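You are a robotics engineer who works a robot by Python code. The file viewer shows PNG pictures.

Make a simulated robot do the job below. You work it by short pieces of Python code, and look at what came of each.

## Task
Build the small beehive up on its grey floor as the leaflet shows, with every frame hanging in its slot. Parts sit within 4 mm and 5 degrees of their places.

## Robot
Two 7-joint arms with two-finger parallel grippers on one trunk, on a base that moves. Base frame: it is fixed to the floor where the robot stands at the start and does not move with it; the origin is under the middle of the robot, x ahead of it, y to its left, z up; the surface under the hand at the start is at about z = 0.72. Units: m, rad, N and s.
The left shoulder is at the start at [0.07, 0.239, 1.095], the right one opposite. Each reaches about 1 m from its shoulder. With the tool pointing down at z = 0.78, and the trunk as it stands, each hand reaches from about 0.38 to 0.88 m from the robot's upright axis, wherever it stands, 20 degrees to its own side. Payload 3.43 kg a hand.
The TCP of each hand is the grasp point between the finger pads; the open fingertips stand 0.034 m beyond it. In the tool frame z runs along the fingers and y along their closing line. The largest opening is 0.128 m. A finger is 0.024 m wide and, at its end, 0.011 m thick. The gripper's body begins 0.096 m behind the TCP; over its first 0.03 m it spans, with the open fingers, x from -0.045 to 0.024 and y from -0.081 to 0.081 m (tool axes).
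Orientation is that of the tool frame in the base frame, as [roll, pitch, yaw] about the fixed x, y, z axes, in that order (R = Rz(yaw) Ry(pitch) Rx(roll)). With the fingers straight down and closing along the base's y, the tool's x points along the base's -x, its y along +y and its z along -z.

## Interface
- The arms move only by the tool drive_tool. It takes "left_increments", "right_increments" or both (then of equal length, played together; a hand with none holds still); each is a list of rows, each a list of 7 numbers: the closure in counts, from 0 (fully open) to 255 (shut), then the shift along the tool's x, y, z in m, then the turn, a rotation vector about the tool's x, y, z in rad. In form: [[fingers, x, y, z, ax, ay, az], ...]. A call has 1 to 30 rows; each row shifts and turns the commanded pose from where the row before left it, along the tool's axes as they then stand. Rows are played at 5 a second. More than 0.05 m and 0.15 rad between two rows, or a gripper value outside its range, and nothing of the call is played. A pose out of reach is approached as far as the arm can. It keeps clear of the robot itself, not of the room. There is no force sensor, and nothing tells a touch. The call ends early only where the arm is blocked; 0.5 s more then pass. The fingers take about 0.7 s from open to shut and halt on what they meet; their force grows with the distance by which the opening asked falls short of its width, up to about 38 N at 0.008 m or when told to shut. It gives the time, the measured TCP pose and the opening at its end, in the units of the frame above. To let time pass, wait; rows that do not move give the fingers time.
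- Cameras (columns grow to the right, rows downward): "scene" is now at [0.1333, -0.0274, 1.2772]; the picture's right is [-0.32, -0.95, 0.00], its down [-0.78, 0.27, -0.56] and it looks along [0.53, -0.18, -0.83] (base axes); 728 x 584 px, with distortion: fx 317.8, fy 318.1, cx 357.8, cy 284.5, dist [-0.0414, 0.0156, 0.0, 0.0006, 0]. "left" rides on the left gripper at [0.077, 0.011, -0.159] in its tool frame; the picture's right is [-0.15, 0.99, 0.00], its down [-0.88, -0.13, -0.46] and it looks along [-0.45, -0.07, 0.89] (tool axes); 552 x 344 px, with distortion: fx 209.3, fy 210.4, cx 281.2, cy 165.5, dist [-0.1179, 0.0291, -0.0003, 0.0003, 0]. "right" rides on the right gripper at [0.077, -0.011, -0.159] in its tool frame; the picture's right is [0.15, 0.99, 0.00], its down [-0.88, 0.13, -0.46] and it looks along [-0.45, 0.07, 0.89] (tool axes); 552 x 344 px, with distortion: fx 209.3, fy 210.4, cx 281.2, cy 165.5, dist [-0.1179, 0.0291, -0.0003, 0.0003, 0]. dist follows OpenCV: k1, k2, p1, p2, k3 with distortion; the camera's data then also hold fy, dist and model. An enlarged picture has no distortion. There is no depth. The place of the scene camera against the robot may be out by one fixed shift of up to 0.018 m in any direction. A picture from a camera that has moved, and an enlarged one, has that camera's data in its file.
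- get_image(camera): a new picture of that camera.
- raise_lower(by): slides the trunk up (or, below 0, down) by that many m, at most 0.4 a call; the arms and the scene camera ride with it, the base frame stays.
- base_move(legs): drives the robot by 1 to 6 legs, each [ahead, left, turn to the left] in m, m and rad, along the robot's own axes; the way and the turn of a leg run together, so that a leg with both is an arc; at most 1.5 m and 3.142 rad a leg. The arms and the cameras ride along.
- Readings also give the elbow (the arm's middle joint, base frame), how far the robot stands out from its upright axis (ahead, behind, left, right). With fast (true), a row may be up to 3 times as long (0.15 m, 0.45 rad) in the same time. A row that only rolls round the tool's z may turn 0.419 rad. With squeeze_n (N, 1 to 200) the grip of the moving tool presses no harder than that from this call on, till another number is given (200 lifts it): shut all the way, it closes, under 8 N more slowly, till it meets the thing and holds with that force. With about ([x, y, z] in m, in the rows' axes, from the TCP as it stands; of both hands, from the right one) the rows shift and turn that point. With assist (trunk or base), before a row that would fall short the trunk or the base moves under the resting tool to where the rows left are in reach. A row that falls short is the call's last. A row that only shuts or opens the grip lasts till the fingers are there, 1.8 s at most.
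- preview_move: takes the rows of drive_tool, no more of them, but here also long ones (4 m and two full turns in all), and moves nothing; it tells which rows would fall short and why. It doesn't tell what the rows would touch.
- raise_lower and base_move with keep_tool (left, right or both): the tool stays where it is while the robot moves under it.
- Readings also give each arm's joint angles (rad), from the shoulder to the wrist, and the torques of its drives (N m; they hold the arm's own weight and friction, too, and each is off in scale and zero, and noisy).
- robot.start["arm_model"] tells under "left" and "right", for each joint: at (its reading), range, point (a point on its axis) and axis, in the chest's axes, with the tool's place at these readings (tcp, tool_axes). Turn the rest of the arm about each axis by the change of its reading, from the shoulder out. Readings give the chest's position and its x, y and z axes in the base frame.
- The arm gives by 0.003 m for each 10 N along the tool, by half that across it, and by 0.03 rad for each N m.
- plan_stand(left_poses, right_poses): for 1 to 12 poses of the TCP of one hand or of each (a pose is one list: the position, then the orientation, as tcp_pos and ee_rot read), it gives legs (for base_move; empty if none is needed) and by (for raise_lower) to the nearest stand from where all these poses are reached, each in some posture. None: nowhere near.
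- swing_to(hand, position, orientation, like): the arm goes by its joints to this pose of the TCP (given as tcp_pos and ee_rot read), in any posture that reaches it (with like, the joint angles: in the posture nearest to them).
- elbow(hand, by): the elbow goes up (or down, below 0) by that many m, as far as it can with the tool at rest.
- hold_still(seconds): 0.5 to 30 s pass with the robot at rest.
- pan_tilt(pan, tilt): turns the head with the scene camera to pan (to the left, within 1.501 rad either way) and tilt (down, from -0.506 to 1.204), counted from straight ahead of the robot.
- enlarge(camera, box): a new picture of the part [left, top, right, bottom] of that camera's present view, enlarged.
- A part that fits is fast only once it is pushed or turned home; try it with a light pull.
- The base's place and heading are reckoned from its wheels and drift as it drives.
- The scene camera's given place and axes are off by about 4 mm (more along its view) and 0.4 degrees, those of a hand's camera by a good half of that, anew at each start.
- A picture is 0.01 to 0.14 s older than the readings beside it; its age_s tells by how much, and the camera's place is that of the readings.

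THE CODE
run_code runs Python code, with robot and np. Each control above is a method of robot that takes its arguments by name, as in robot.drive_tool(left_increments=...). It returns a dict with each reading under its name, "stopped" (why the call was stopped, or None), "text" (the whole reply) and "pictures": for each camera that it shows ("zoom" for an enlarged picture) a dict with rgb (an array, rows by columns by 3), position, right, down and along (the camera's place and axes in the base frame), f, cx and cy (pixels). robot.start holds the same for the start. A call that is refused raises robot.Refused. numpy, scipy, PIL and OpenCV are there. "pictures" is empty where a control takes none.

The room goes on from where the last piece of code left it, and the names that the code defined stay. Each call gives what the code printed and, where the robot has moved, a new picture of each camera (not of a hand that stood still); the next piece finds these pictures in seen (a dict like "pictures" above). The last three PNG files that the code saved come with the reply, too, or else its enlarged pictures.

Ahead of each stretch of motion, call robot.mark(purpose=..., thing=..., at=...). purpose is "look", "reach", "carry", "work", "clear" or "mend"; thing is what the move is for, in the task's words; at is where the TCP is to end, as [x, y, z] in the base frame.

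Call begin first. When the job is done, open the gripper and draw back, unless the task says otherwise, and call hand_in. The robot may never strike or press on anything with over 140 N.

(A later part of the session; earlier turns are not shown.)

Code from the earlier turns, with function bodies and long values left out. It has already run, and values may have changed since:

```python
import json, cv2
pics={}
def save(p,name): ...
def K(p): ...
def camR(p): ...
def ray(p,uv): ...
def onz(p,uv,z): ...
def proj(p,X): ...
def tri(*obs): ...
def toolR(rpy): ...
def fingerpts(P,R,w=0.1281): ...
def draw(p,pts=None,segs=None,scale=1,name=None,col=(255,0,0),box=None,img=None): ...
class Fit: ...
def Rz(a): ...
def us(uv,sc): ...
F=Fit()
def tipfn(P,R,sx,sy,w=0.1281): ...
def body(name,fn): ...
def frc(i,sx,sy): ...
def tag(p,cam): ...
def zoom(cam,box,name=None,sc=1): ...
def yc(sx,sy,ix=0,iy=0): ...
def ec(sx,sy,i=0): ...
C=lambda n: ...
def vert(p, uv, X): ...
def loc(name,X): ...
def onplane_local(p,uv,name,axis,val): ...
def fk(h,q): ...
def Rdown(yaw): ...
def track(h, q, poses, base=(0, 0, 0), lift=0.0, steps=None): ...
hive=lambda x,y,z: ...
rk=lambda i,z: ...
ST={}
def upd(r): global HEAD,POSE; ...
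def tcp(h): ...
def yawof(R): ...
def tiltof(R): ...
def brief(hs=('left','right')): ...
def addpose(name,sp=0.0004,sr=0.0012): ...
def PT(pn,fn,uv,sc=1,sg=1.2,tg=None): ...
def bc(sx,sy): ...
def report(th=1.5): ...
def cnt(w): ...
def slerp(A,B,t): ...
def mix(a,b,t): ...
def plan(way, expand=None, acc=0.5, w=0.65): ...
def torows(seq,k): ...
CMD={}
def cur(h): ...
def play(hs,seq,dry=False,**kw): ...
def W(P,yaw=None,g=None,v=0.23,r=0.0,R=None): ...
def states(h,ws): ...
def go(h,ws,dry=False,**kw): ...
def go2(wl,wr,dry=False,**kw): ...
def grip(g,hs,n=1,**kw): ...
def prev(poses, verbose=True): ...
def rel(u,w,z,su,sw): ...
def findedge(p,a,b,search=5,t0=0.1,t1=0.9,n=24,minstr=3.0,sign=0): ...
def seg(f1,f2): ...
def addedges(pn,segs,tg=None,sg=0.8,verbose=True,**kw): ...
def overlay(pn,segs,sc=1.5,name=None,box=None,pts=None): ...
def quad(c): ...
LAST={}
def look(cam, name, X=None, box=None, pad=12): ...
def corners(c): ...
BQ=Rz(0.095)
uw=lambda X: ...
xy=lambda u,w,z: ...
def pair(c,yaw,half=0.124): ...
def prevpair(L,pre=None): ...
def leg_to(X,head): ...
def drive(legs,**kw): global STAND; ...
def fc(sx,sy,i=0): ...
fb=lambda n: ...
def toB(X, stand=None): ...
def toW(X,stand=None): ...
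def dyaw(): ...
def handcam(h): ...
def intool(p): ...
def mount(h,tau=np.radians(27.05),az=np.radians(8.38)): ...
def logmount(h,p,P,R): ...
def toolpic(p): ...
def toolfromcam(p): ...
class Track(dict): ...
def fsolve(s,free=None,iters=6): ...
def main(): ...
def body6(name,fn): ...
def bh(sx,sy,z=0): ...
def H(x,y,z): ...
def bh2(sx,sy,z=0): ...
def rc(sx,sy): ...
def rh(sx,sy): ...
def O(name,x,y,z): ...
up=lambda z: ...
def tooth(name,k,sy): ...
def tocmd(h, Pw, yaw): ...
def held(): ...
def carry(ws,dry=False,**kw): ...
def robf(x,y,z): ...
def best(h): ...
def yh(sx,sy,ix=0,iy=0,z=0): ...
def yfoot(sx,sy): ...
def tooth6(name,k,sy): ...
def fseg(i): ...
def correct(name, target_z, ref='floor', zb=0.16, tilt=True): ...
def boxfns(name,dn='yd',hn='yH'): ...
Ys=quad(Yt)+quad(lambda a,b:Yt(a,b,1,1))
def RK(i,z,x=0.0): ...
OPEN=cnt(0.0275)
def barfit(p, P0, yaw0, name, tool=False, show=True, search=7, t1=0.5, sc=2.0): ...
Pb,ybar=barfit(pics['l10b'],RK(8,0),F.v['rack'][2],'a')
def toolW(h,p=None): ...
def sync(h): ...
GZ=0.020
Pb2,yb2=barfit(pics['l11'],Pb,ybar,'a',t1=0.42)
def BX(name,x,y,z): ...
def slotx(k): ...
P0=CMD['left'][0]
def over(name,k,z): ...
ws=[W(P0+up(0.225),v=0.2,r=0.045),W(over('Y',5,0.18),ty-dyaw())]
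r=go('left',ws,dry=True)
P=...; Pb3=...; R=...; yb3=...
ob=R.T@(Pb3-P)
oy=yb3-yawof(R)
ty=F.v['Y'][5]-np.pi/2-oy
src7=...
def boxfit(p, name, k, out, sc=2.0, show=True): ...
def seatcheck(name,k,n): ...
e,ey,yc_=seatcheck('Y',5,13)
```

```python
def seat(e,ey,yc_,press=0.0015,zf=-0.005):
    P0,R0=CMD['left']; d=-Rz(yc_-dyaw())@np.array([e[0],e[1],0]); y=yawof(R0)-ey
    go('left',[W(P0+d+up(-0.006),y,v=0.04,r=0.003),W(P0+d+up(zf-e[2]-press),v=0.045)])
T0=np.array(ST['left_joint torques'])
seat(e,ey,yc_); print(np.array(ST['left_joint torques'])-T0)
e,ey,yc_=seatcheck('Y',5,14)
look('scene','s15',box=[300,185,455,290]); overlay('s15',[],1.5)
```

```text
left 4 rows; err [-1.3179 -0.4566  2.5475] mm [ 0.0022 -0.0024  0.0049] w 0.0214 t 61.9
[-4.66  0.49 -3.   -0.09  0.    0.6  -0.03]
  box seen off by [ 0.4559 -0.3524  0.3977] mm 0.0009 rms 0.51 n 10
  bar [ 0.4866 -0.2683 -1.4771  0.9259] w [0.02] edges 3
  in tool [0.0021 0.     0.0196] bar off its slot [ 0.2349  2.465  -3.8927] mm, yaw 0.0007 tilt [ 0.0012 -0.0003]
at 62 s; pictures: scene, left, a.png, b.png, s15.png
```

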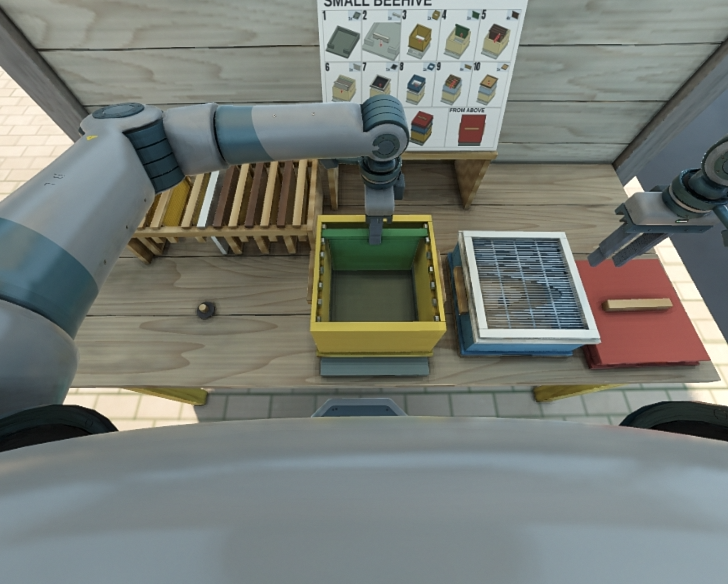

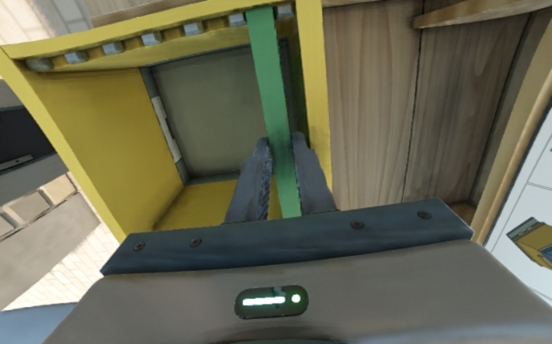

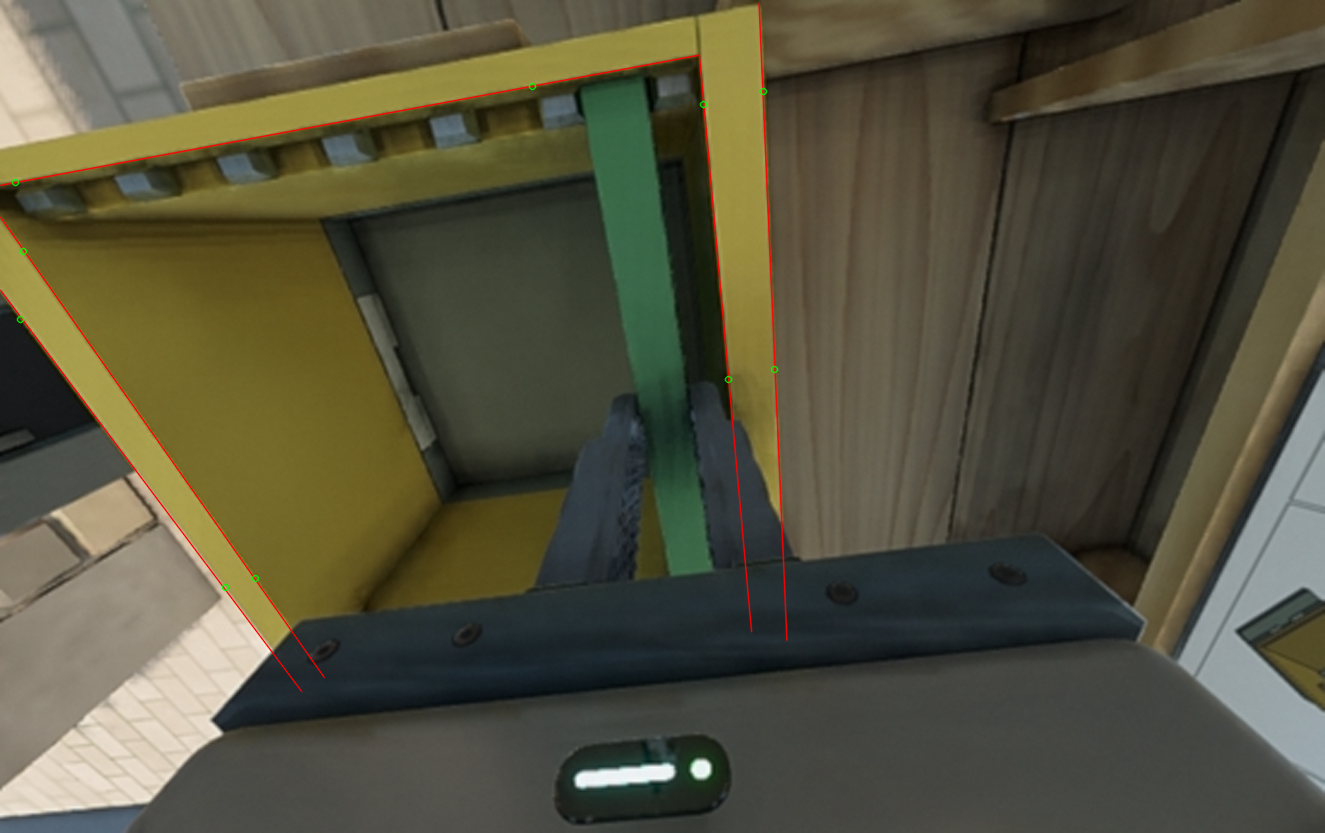

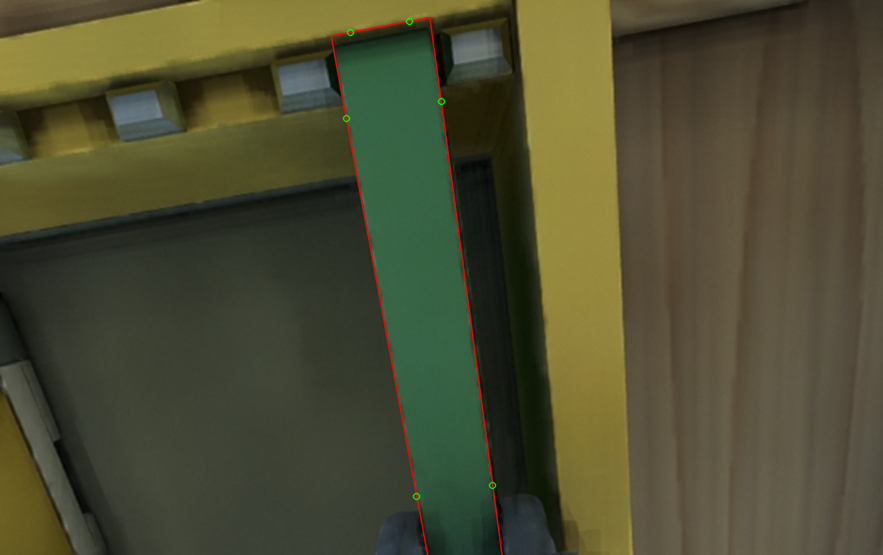

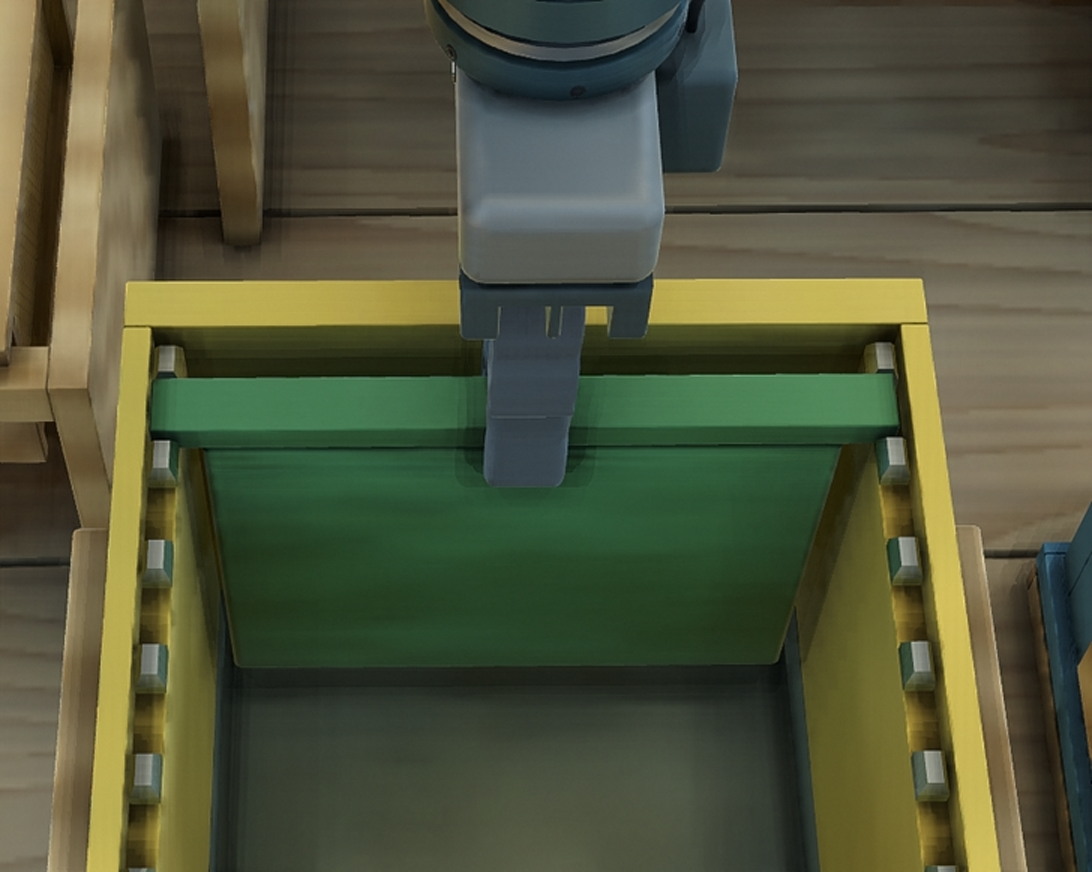

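```python
src8='''
NP=[100]
def nm(): NP[0]+=1; return str(NP[0])
def reach_frame(i,thing,prevthing,rel_w=0.0255,bias=np.zeros(3),clear=0.075):
    global Pb,ybar
    robot.mark(purpose='clear',thing=prevthing,at=list(CMD['left'][0]+up(clear)))
    grip(cnt(rel_w),['left'])
    LAST['left']=tag(robot.get_image(camera='left')['pictures']['left'],'left'); sync('left'); P0=CMD['left'][0]
    ry=F.v['rack'][2]-dyaw(); T=toB(RK(i,0.052))+bias; zc=P0[2]+clear
    mid=toB(RK(i,0,-0.03)); mid[2]=0.5*(zc+T[2])+0.02; mid=mid+0.12*(P0-mid)*[1,1,0]
    a=P0+up(clear); via=toB(xy(max(uw(toW(a))[0],0.46),-0.16,zc))
    ws=[W(a,v=0.15,r=0.035),W(mid,ry-0.12,OPEN,r=0.06),W(T,ry,OPEN)]
    if zc-0.034<0: pass
    r=go('left',ws,dry=True); assert 'every row' in r['text']
    robot.mark(purpose='reach',thing=thing,at=list(toB(RK(i,GZ))))
    go('left',ws)
    n='l'+nm(); look('left',n,box=[205,0,345,150]); LAST['left']=pics[n]; logmount('left',LAST['left'],*tcp('left'))
    Pb,ybar=barfit(pics[n],RK(i,0),F.v['rack'][2],'a',sc=1.6); P,R=toolW('left')
    print('  bar vs model',(Pb-RK(i,0))*1000,'tool vs bar',(P-Pb)*1000,'yaw',yawof(R)-ybar)
def pick_frame():
    global ob,oy
    sync('left')
    go('left',[W(toB(Pb+up(0.040)),ybar-dyaw(),v=0.06,r=0.004),W(toB(Pb+up(GZ)),v=0.08)])
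    grip(255,['left'],squeeze_n=30); assert 0.0165<ST['left_grip_width']<0.023
    n='l'+nm(); look('left',n,box=[205,0,345,150]); LAST['left']=pics[n]; P,R=toolW('left')
    P2,y2=barfit(pics[n],Pb,ybar,'c',t1=0.42,sc=1.4); ob=R.T@(P2-P); oy=y2-yawof(R); print('  in tool',ob*1000,oy)
    assert abs(ob[0])<0.005 and abs(ob[1])<0.0015 and abs(oy)<0.01
def carry_frame(name,k,thing,depth,bias=np.zeros(3)):
    global ty,e,ey,yc_
    sync('left'); P0=CMD['left'][0]; ty=F.v[name][5]-np.pi/2-oy
    top=over(name,k,depth+0.055)+bias; z1=max(P0[2]+depth+0.06,top[2]-0.015)
    ws=[W([P0[0],P0[1],z1],v=0.2,r=0.04),W(top,ty-dyaw(),r=0.032),W(over(name,k,0.021)+bias,v=0.15)]
    r=go('left',ws,dry=True); assert 'every row' in r['text']
    robot.mark(purpose='carry',thing=thing,at=list(over(name,k,-0.004)))
    go('left',ws)
    e,ey,yc_=seatcheck(name,k,nm())
def finish_frame(name,k,box):
    T0=np.array(ST['left_joint torques']); seat(e,ey,yc_,press=0.001,zf=-0.004)
    n='l'+nm(); look('left',n,box=[20,0,540,240]); LAST['left']=pics[n]; P,R=toolW('left')
    Pc,y=boxfit(pics[n],name,k,'a',show=False); off=Rz(-y)@(P+R@ob-Pc)-[slotx(k),0,0]
    print('  seated: bar off its slot',off*1000,'dT',np.array(ST['left_joint torques'])-T0)
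    look('scene','sx',box=box); overlay('sx',[],1.3,name='d')
    assert abs(off[0])<0.0022 and abs(off[1])<0.003 and off[2]<-0.002
'''
exec(src8)
reach_frame(1,'brown frame','green frame',bias=np.array([-0.0015,0.001,0.001]))
```

```text
grip [0.0255] None
17 rows: every row is in reach
  left 17 rows; err [ 0.0367  0.5802 -2.0688] mm [-0.0068  0.0025 -0.0005] w 0.0272 t 67.3
  bar [ 0.636  -0.0339  0.0963  0.8791] w [0.0205] edges 3
  bar vs model [0.2894 0.1795 0.0331] tool vs bar [-2.0838  1.6907 52.1788] yaw -0.002939721529138975
at 67 s; pictures: scene, left, a.png
```

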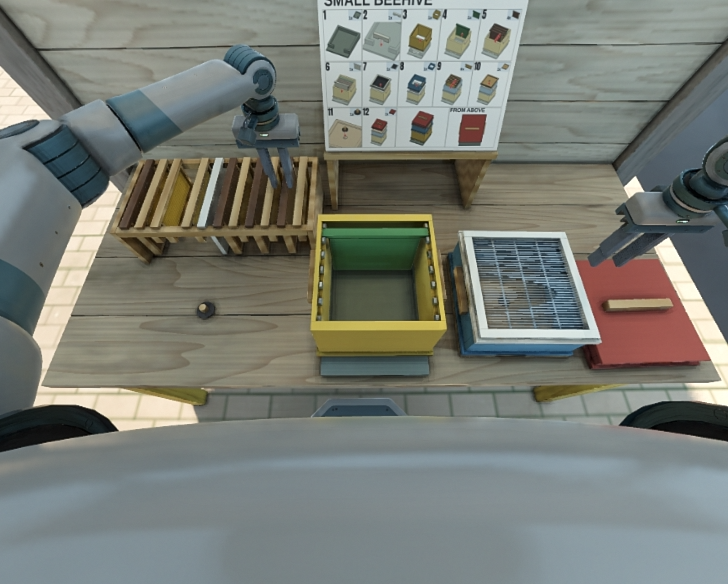

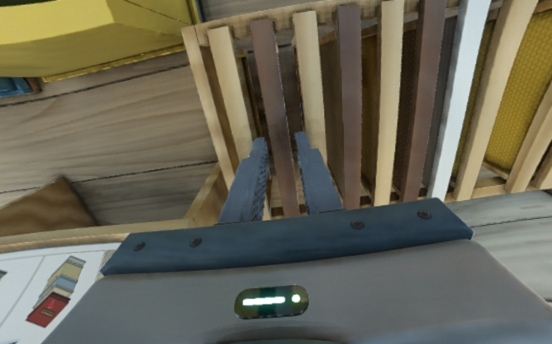

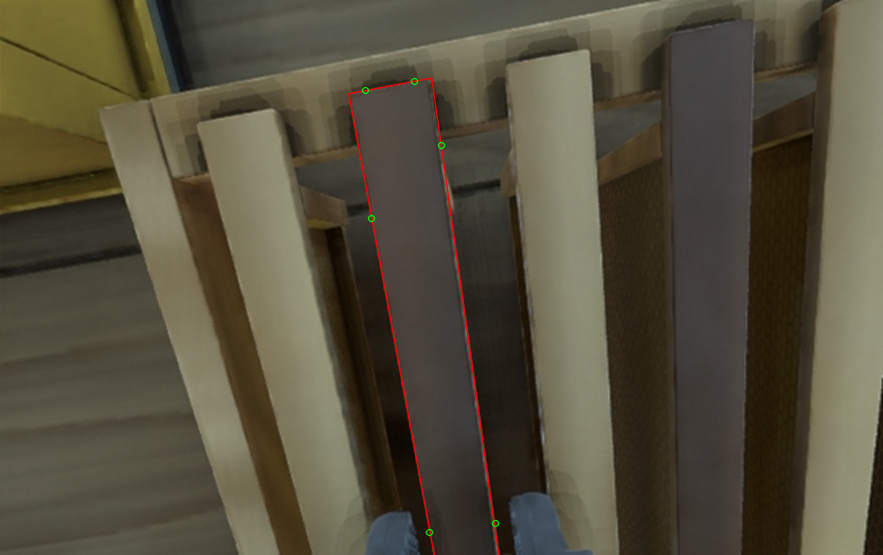

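```python
def onw(p,uv,w):
    o,d=ray(p,uv); o=uw(o); d=BQ.T@d; return o+d*(w-o[1])/d[1]
pics['s1_leaf']['pose']='s1'; pics['s1_leaf']['head']=0; pics['s1_leaf']['stand']=0
q=C('s1_leaf'); sN=F.cam(tag(seen['scene'],'scene'))
bl=uw(tri((q,us((262,760),1.5)),(sN,(325,151)))[0]); br=uw(tri((q,us((896,566),1.5)),(sN,(499,151)))[0]); print(bl,br)
print(onw(q,us((785,68),1.5),br[1]),onw(q,us((60,129),1.5),bl[1]))
```

```text
[ 0.6848 -0.2005  0.9468] [ 0.6993 -0.6339  0.9355]
[ 0.8534 -0.6339  1.2025] [ 0.8392 -0.2005  1.2054]
at 67 s; pictures: none, as the robot has not moved
```

```python
src9='''
def carry_frame(name,k,thing,depth,bias=np.zeros(3)):
    global ty,e,ey,yc_
    sync('left'); P0,R0=CMD['left']; ty=F.v[name][5]-np.pi/2-oy
    top=over(name,k,depth+0.055)+bias; z1=max(P0[2]+depth+0.06,top[2]-0.02)
    ws=[W([P0[0],P0[1],z1],v=0.2,r=0.04)]
    if uw(toW(P0))[1]<-0.05 and z1<1.14:
        d=top-P0; m=P0+np.array([0.42*d[0],0.25*d[1],0]); m[2]=top[2]; ws.append(W(m,yawof(R0)-0.4,r=0.05))
    ws+=[W(top,ty-dyaw(),r=0.032),W(over(name,k,0.021)+bias,v=0.15)]
    r=go('left',ws,dry=True); assert 'every row' in r['text']
    robot.mark(purpose='carry',thing=thing,at=list(over(name,k,-0.004)))
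    go('left',ws)
    e,ey,yc_=seatcheck(name,k,nm())
'''
exec(src9)
pick_frame()
carry_frame('Y',4,'brown frame',0.15,bias=np.array([0,0.001,-0.001]))
```

```text
left 3 rows; err [-0.556  -1.294  -0.3019] mm [-0.0057  0.0016 -0.0006] w 0.0272 t 68.3
  grip [0.0196] None
  bar [ 0.636  -0.0343  0.0936  0.8791] w [0.0203] edges 3
  in tool [ 0.3786  0.1595 18.5457] 0.00011911413483049749
26 rows: every row is in reach
  left 26 rows; err [ 1.5528 -0.294   1.532 ] mm [-0.0063  0.0041  0.0082] w 0.0195 t 74.8
  box seen off by [ 2.2214 -0.3808  0.6545] mm 0.0003 rms 0.37 n 10
  bar [ 0.4523 -0.2737 -1.4707  0.9523] w [0.0202] edges 3
  in tool [0.0002 0.0002 0.0185] bar off its slot [-0.4403  0.3898 22.1788] mm, yaw 0.0076 tilt [-0.0086  0.0033]
at 75 s; pictures: scene, left, c.png, a.png, b.png
```

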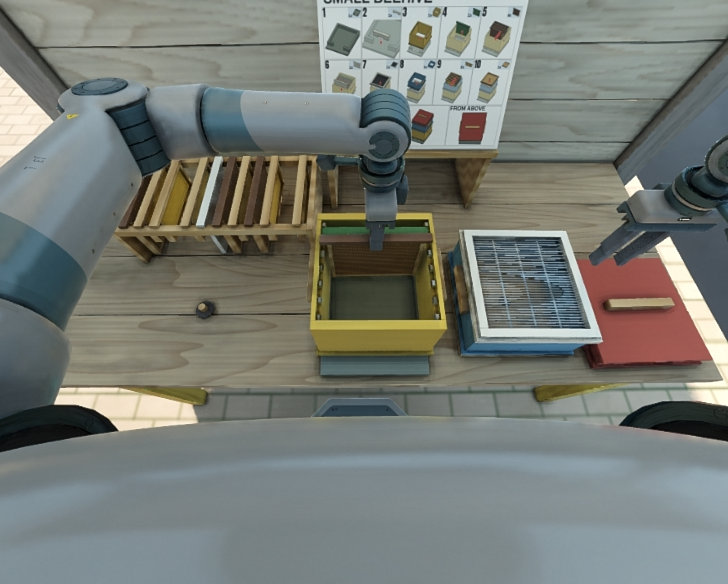

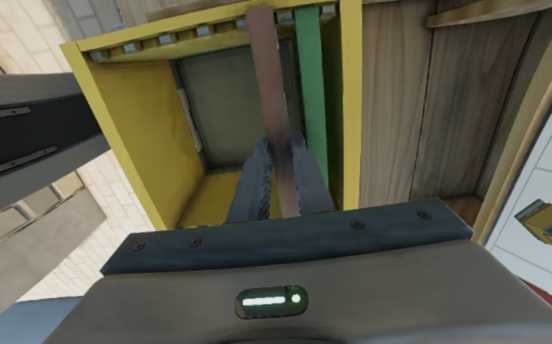

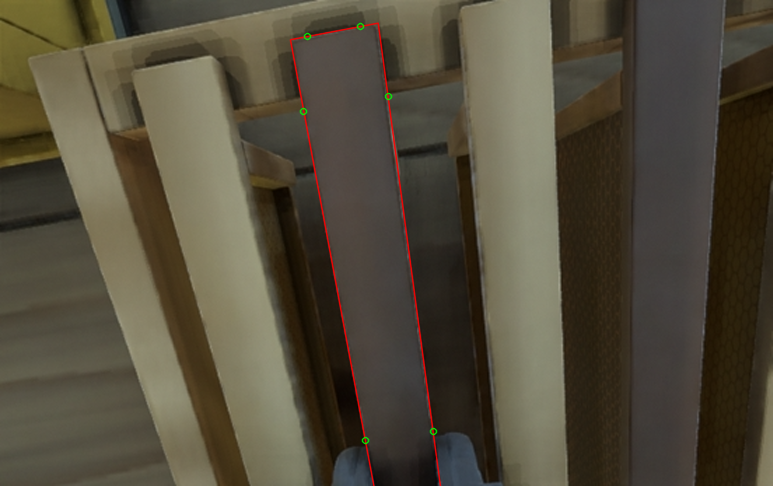

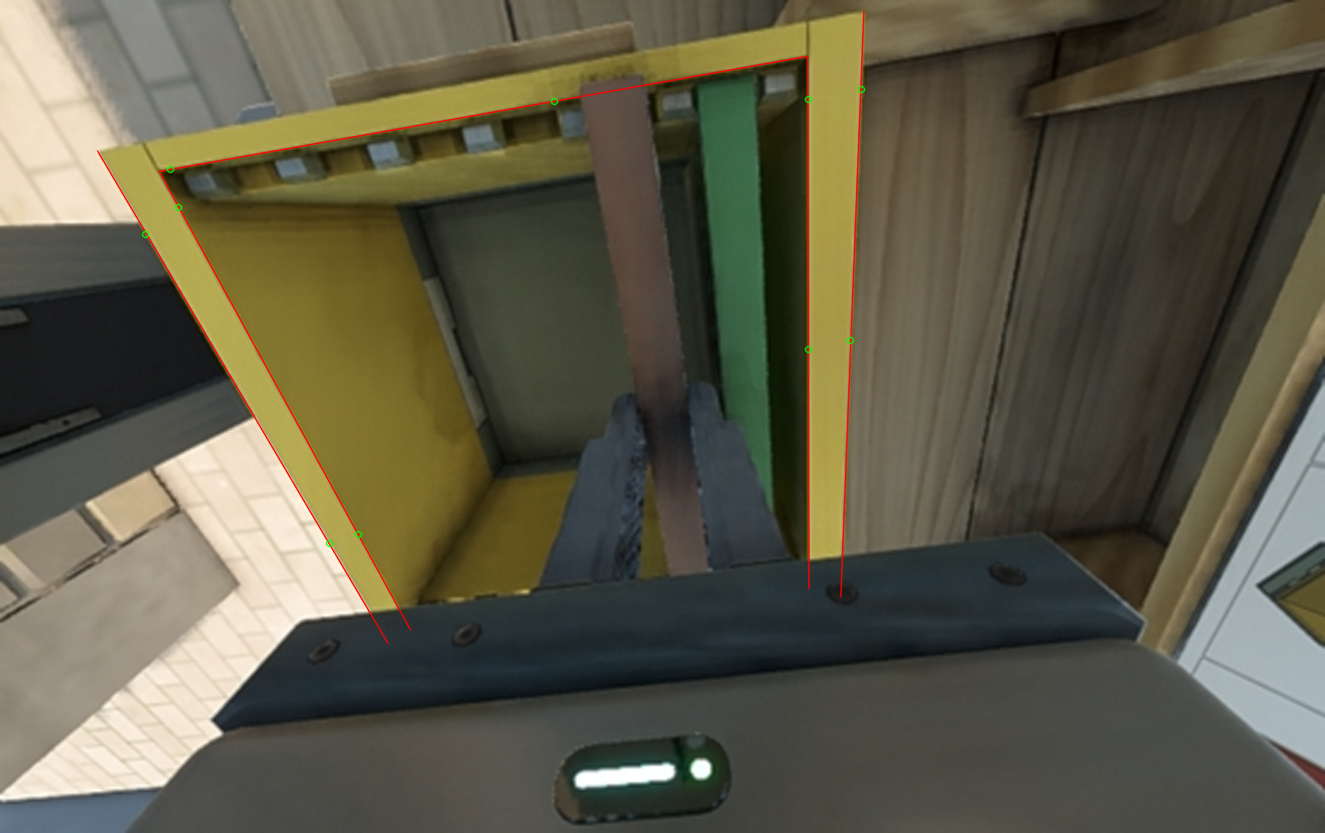

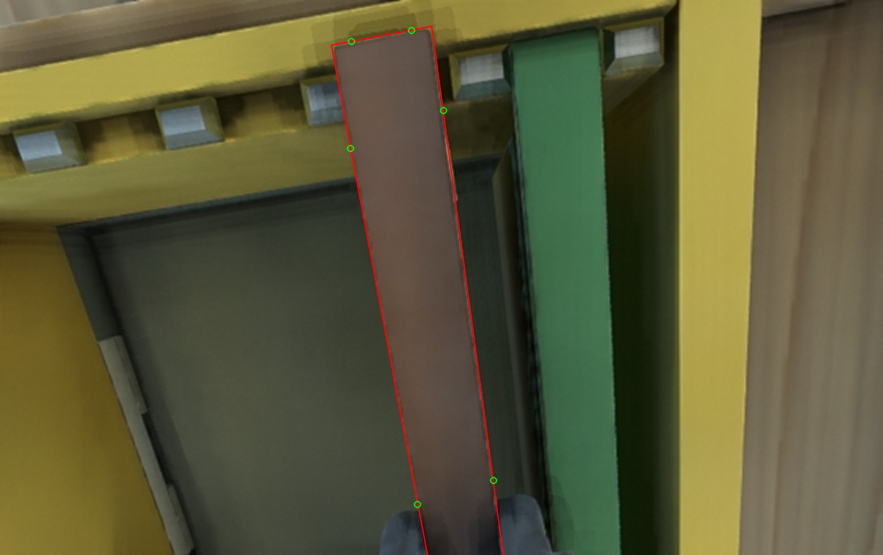

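```python
look('scene','s16',box=[295,200,465,385]); overlay('s16',Ys,1.6)
for n in('s12','s16'):
    print(n,[loc('floor',onz(C(n),us(uv,1.6),0.743)).round(4) for uv in [(287,877),(830,873)]])
    for k,s in enumerate(Ys): 
        r=findedge(pics[n],*s(F.v),search=5,t0=0.05,t1=0.3); print(None if r is None else r[2].round(1),end=' ')
    print()
a=cv2.resize(pics['s12']['rgb'][440:581],None,fx=1.6,fy=1.6);b=cv2.resize(pics['s16']['rgb'][440:581],None,fx=1.6,fy=1.6)
save(np.vstack([a,b]),'a.png'); print(pics['s12']['position'],pics['s16']['position'],pics['s12']['along'],pics['s16']['along'])
```

```text
s12 [array([-0.1791,  0.1253, -0.0256]), array([-0.1785, -0.125 , -0.0256])]
[-0.1 -0.1] [-0.2 -0.2] [0.4 0.8] [-1.2 -1. ] [ 0.1 -0.3] [-0.2 -0.3] [-0.   0.3] [-1.1 -0.8] 
s16 [array([-0.1793,  0.123 , -0.0256]), array([-0.179 , -0.1264, -0.0256])]
[-2.2 -2.1] [-2.  -2.5] [2.3 2.2] [0.3 0.6] [-2.3 -2.2] [-2.2 -2.7] [2.3 2.7] [0.5 0.6] 
[ 0.0821 -0.2727  1.4952] [ 0.0824 -0.2749  1.4925] [ 0.4489  0.0342 -0.8929] [ 0.4488  0.0355 -0.893 ]
at 75 s; pictures: s16.png, a.png
```

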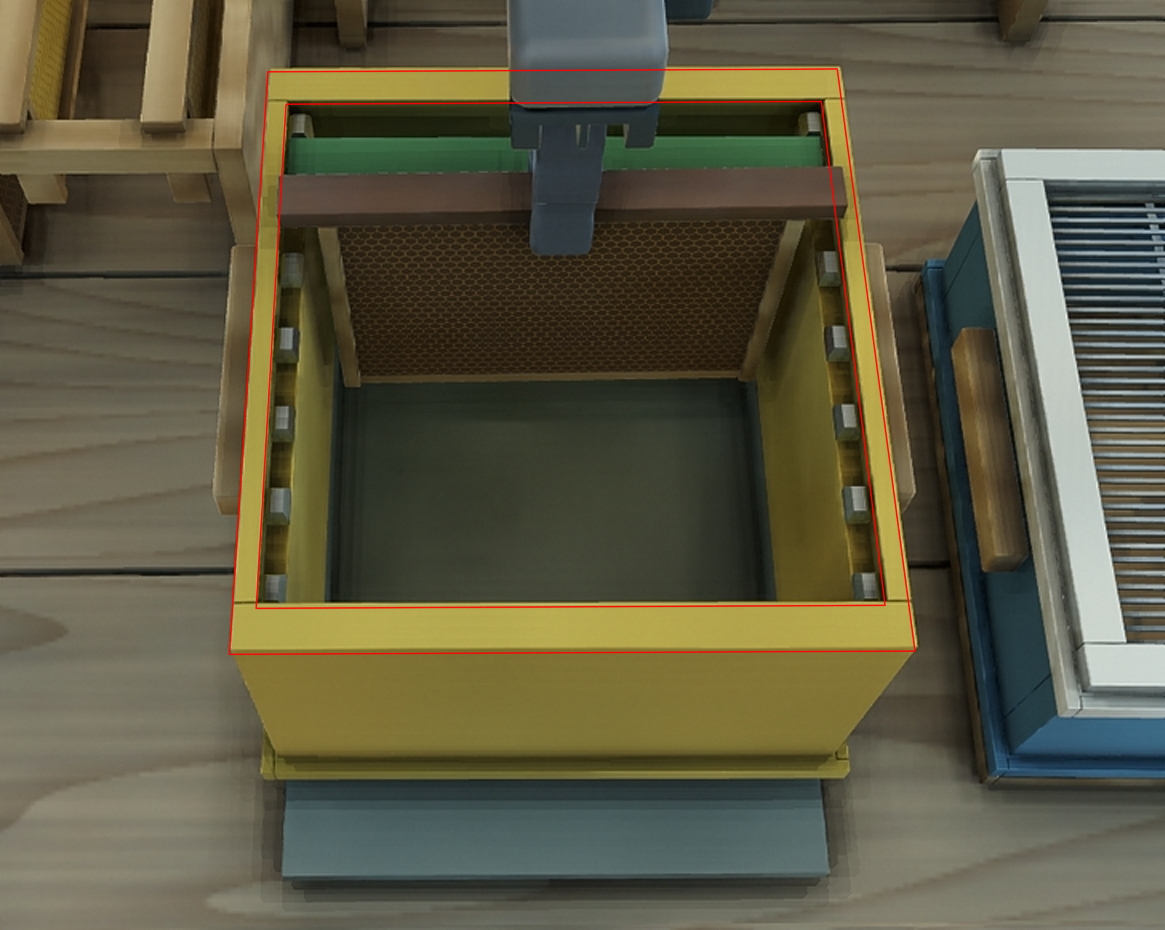

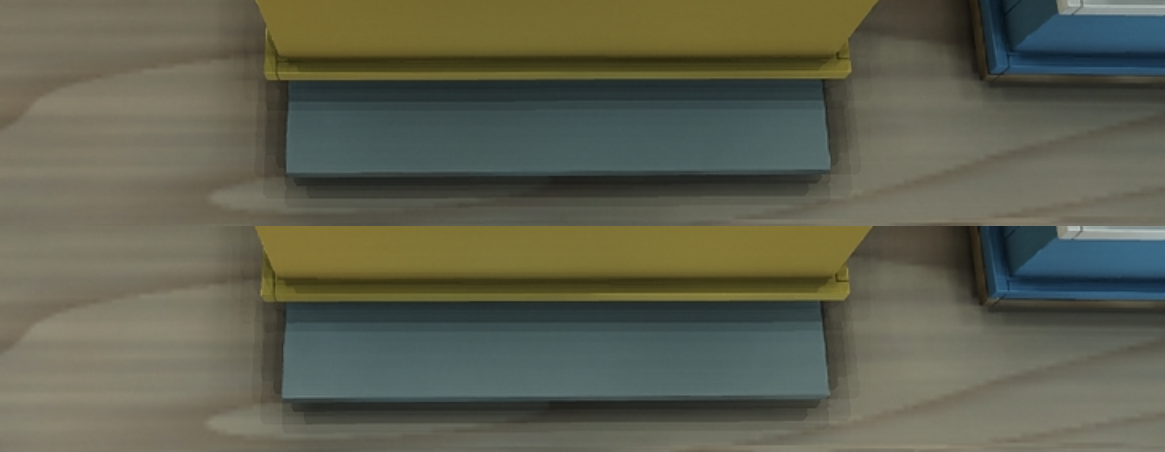

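```python
F.add('Y2',F.v['Y']+np.r_[Rz(0.093)@np.array([0.0016,-0.0004,0]),0,0,0],[1e-3]*6)
finish_frame('Y2',4,[300,195,455,300])
```

```text
left 4 rows; err [ 2.3847 -0.1381  1.8108] mm [-0.0022  0.0024  0.0069] w 0.0196 t 76.0
  box seen off by [-0.326   0.1772  0.2629] mm -0.0007 rms 0.75 n 10
  seated: bar off its slot [-0.5912 -0.101  -4.1651] dT [-2.93  0.05 -1.08  0.87  0.01  0.55 -0.01]
at 76 s; pictures: scene, left, d.png
```

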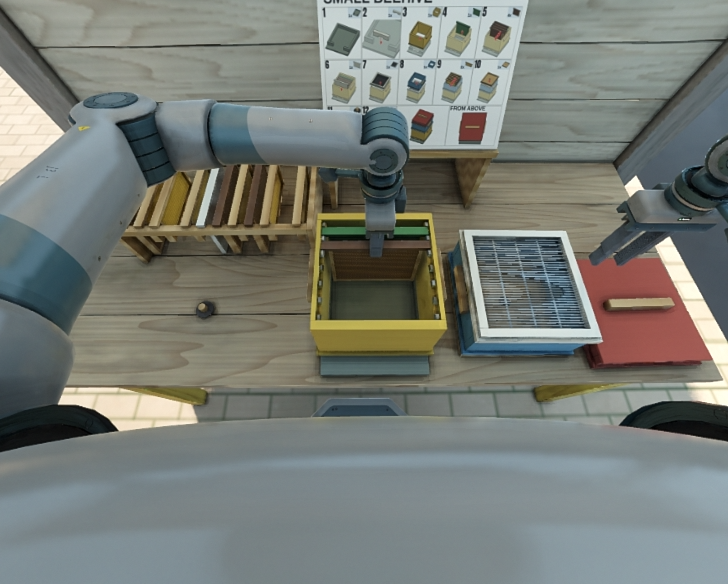

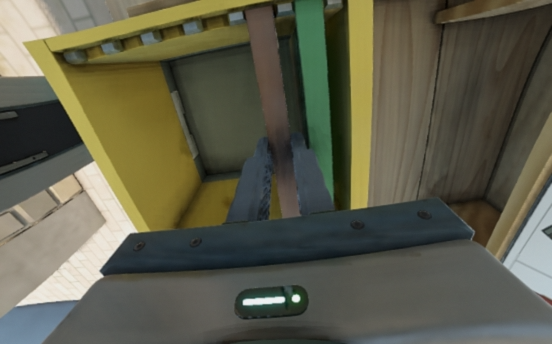

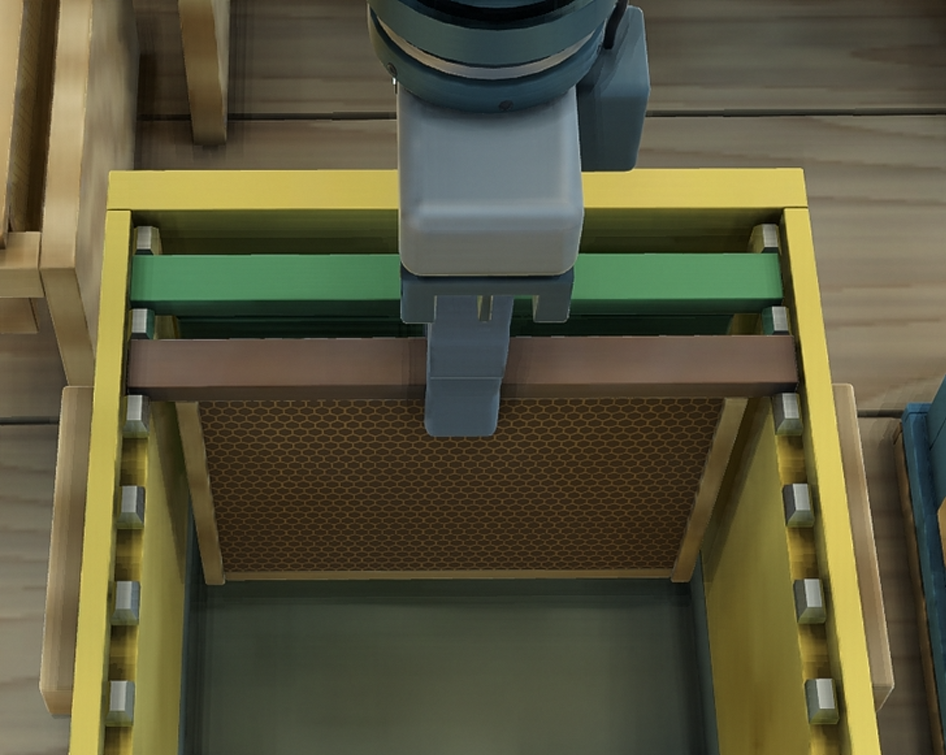

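```python
src10='''
def sync(h,k=0.0):
    P,R=toolW(h); R=Rz(-dyaw())@R; CMD[h]=(toB(P),slerp(Rdown(yawof(R)),R,k)); return toolW(h)
def reach_frame(i,thing,prevthing,rel_w=0.0243,bias=np.zeros(3),clear=0.075):
    global Pb,ybar
    robot.mark(purpose='clear',thing=prevthing,at=list(CMD['left'][0]+up(clear)))
    Pa,Ra=toolW('left'); g=cnt(rel_w)
    grip(g,['left'])
    p=tag(robot.get_image(camera='left')['pictures']['left'],'left'); LAST['left']=p; Pq,Rq=sync('left',0.5); P0,R0=CMD['left']
    print('  sprang',(Pq-Pa)*1000); back=0.7*(Pa-Pq)*[1,1,0]
    ry=F.v['rack'][2]-dyaw(); T=toB(RK(i,0.052))+bias; zc=P0[2]+clear
    mid=toB(RK(i,0,-0.03)); mid[2]=max(T[2]+0.045,0.5*(zc+T[2])+0.02); mid=mid+0.12*(P0-mid)*[1,1,0]
    ws=[W(P0+back+up(0.018),yawof(R0),v=0.045,r=0.004),W(P0+back+up(clear),v=0.15,r=0.035),W(mid,ry-0.12,OPEN,r=0.06),W(T,ry,OPEN)]
    r=go('left',ws,dry=True); assert 'every row' in r['text']
    robot.mark(purpose='reach',thing=thing,at=list(toB(RK(i,GZ))))
    go('left',ws)
    n='l'+nm(); look('left',n,box=[205,0,345,150]); LAST['left']=pics[n]; logmount('left',LAST['left'],*tcp('left'))
    Pb,ybar=barfit(pics[n],RK(i,0),F.v['rack'][2],'a',sc=1.6); P,R=toolW('left')
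    print('  bar vs model',(Pb-RK(i,0))*1000,'tool vs bar',(P-Pb)*1000,'yaw',yawof(R)-ybar,'tilt',tiltof(R))
    assert np.abs(Pb-RK(i,0)).max()<0.003 and abs(ybar-F.v['rack'][2])<0.012
'''
exec(src10)
reach_frame(3,'brown frame','brown frame',bias=np.array([-0.001,0,0.001]))
look('scene','sx',box=[300,195,455,300]); overlay('sx',[],1.3,name='d')
pick_frame()
carry_frame('Y2',3,'brown frame',0.15,bias=np.array([-0.001,0.001,-0.001]))
overlay('sx',[],1.3,name='d')
```

```text
grip [0.0246] None
  sprang [ 0.4414 -0.6795 -2.5053]
19 rows: every row is in reach
  left 19 rows; err [ 1.4852  0.1378 -0.0688] mm [-0.0084 -0.0026 -0.0065] w 0.0262 t 81.8
  bar [0.6284 0.043  0.0957 0.8791] w [0.0203] edges 3
  bar vs model [-0.1855  0.2683  0.0194] tool vs bar [ 0.0547  0.6195 52.614 ] yaw -0.007342947076515879 tilt [-0.0087 -0.002 ]
  left 3 rows; err [ 0.2658 -2.2339  0.1118] mm [-0.0057  0.0006  0.003 ] w 0.0262 t 82.9
  grip [0.0198] None
  bar [0.6289 0.0421 0.0961 0.8791] w [0.0203] edges 3
  in tool [ 0.4901  0.0239 20.44  ] -0.0024529253071639417
26 rows: every row is in reach
  left 26 rows; err [-0.1282  0.6356  0.2377] mm [-0.0072  0.002   0.0056] w 0.0194 t 89.3
  box seen off by [ 0.6798 -0.4762  0.8289] mm -0.0005 rms 0.40 n 12
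  bar [ 0.4153 -0.2776 -1.4737  0.9514] w [0.0203] edges 3
  in tool [ 0.0004 -0.      0.0204] bar off its slot [-1.9084  0.3864 21.1578] mm, yaw 0.0054 tilt [-0.0078  0.0039]
at 89 s; pictures: scene, left, a.png, b.png, d.png
```

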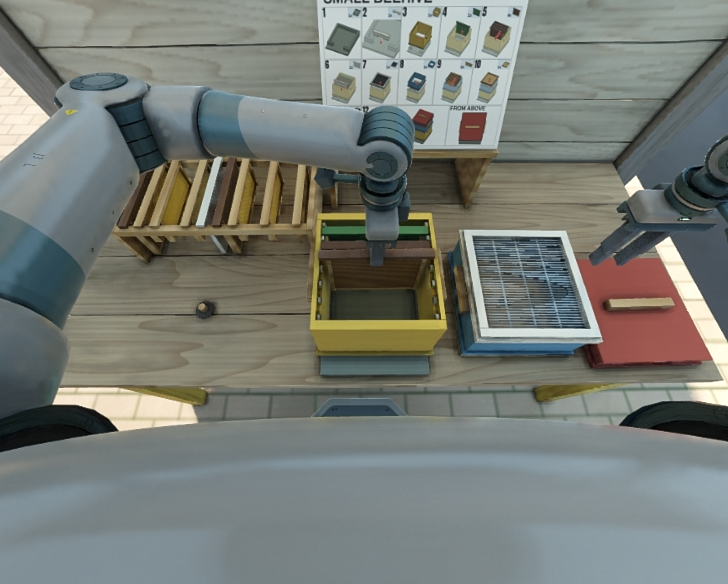

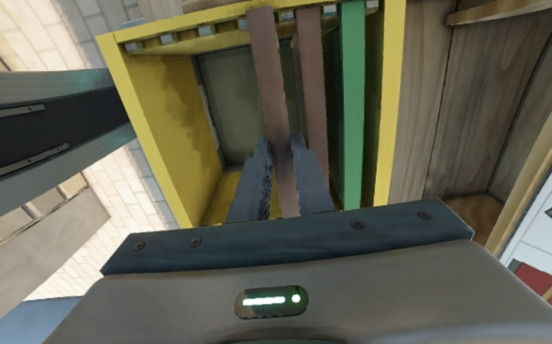

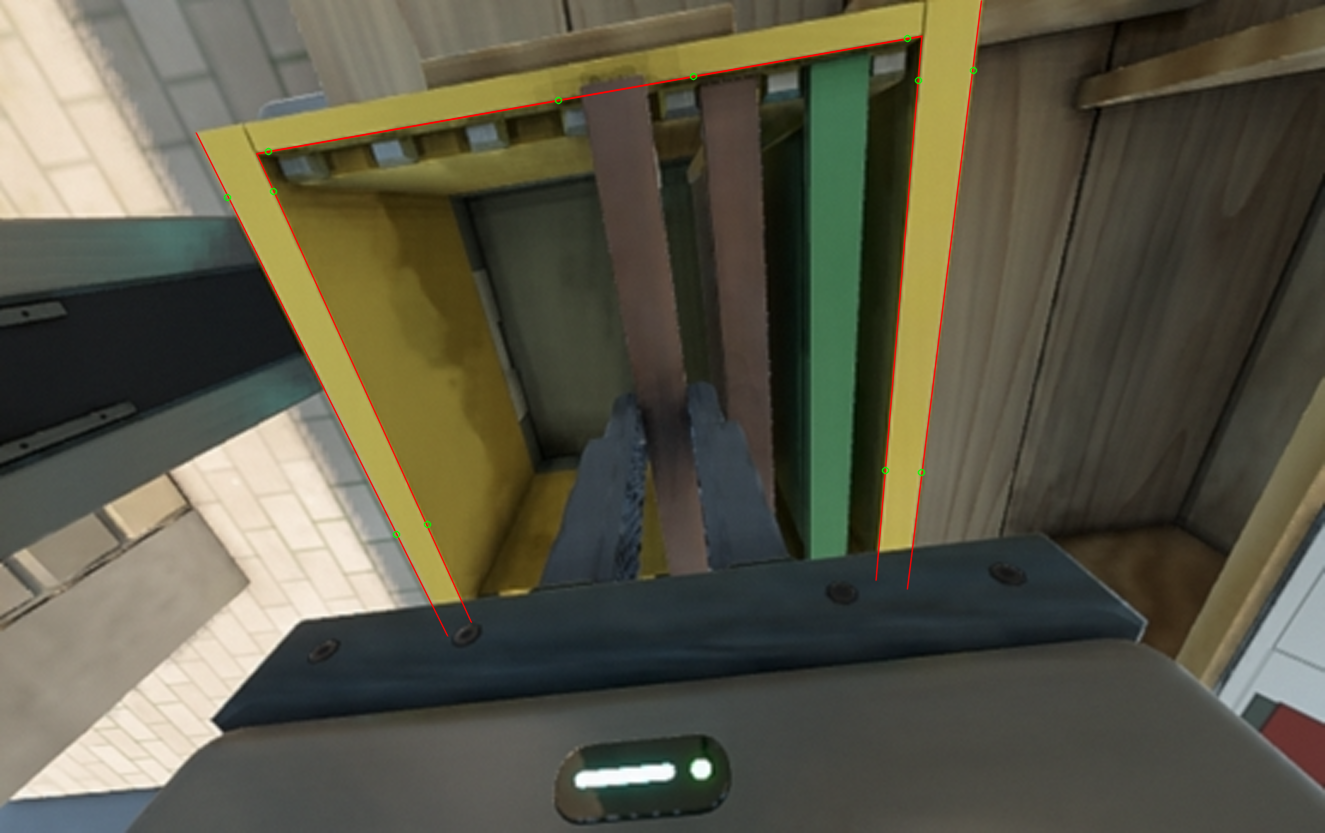

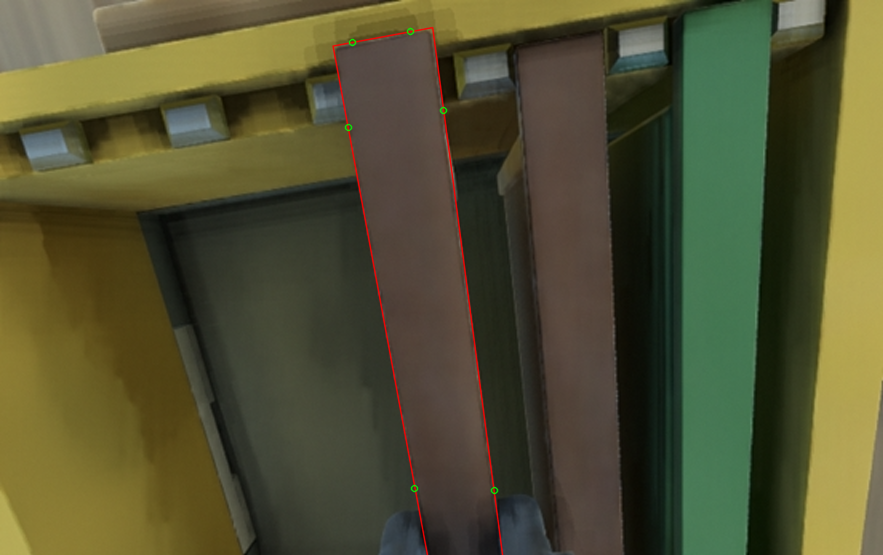

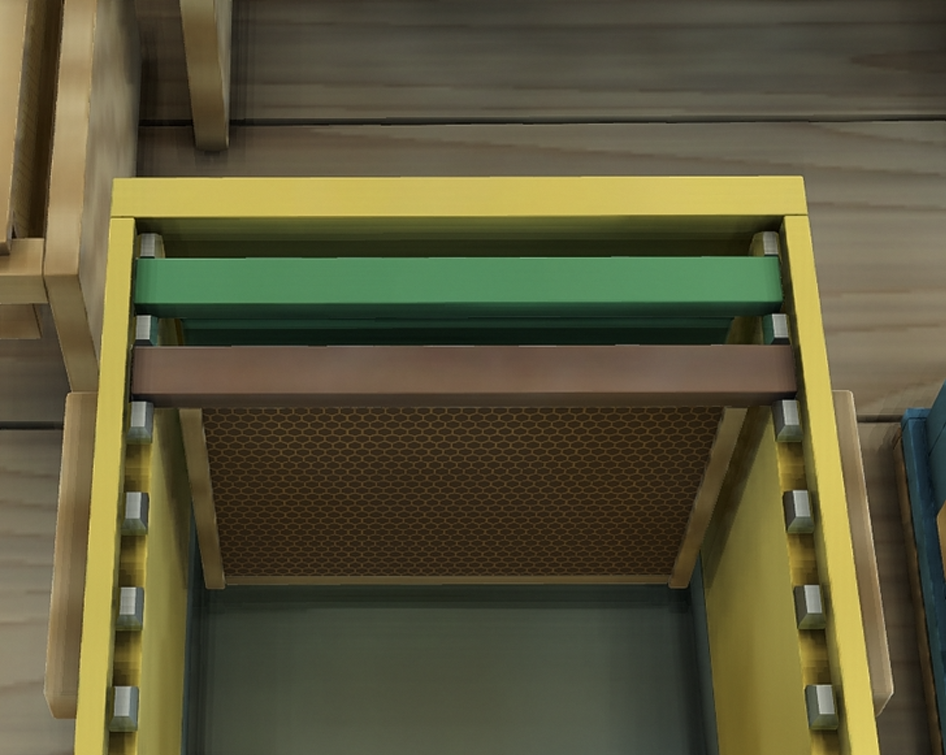

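```python
finish_frame('Y2',3,[300,195,455,320])
exec(src10.replace("sync('left',0.5)","sync('left',KT)")); KT=1.0
reach_frame(5,'brown frame','brown frame',bias=np.array([-0.001,0,0.001]))
pick_frame()
carry_frame('Y2',2,'brown frame',0.15,bias=np.array([0.0005,0.0005,-0.001]))
overlay('sx',[],1.3,name='d')
```

```text
left 4 rows; err [-1.1598 -0.7194  0.5955] mm [-0.0029 -0.0008  0.0021] w 0.0194 t 90.6
  box seen off by [-0.1118 -0.7679  0.8057] mm -0.0015 rms 0.50 n 12
  seated: bar off its slot [-0.0014  0.4252 -4.3247] dT [ 0.88 -1.07 -0.13  0.08  0.02 -0.14 -0.05]
  grip [0.0245] None
  sprang [ 0.1107 -0.1349  0.0773]
19 rows: every row is in reach
  left 19 rows; err [-0.2676  0.4762 -3.2688] mm [ 0.0014  0.0021 -0.0015] w 0.0264 t 95.5
  bar [0.6214 0.1201 0.0969 0.8791] w [0.0202] edges 3
  bar vs model [-0.1337  0.603   0.0167] tool vs bar [-0.3819  1.2503 51.7542] yaw -0.005811821966324904 tilt [-0.0004  0.0021]
  left 3 rows; err [ 1.1552 -1.7291 -1.0855] mm [0.0001 0.004  0.0027] w 0.0264 t 96.5
  grip [0.0195] None
  bar [0.6209 0.1199 0.0964 0.8791] w [0.0203] edges 3
  in tool [ 1.3212  0.0553 20.0147] -0.002852469901323068
26 rows: every row is in reach
  left 26 rows; err [ 0.2282 -1.8839 -0.837 ] mm [-0.0006 -0.0047  0.0013] w 0.0193 t 102.8
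  box seen off by [-0.52    0.9376 -0.0925] mm -0.0004 rms 0.38 n 12
  bar [ 0.3807 -0.2805 -1.4769  0.9485] w [0.0202] edges 3
  in tool [0.0013 0.0001 0.02  ] bar off its slot [ 0.3603 -0.7442 19.1661] mm, yaw 0.0022 tilt [-0.0014 -0.0059]
at 103 s; pictures: scene, left, a.png, b.png, d.png
```

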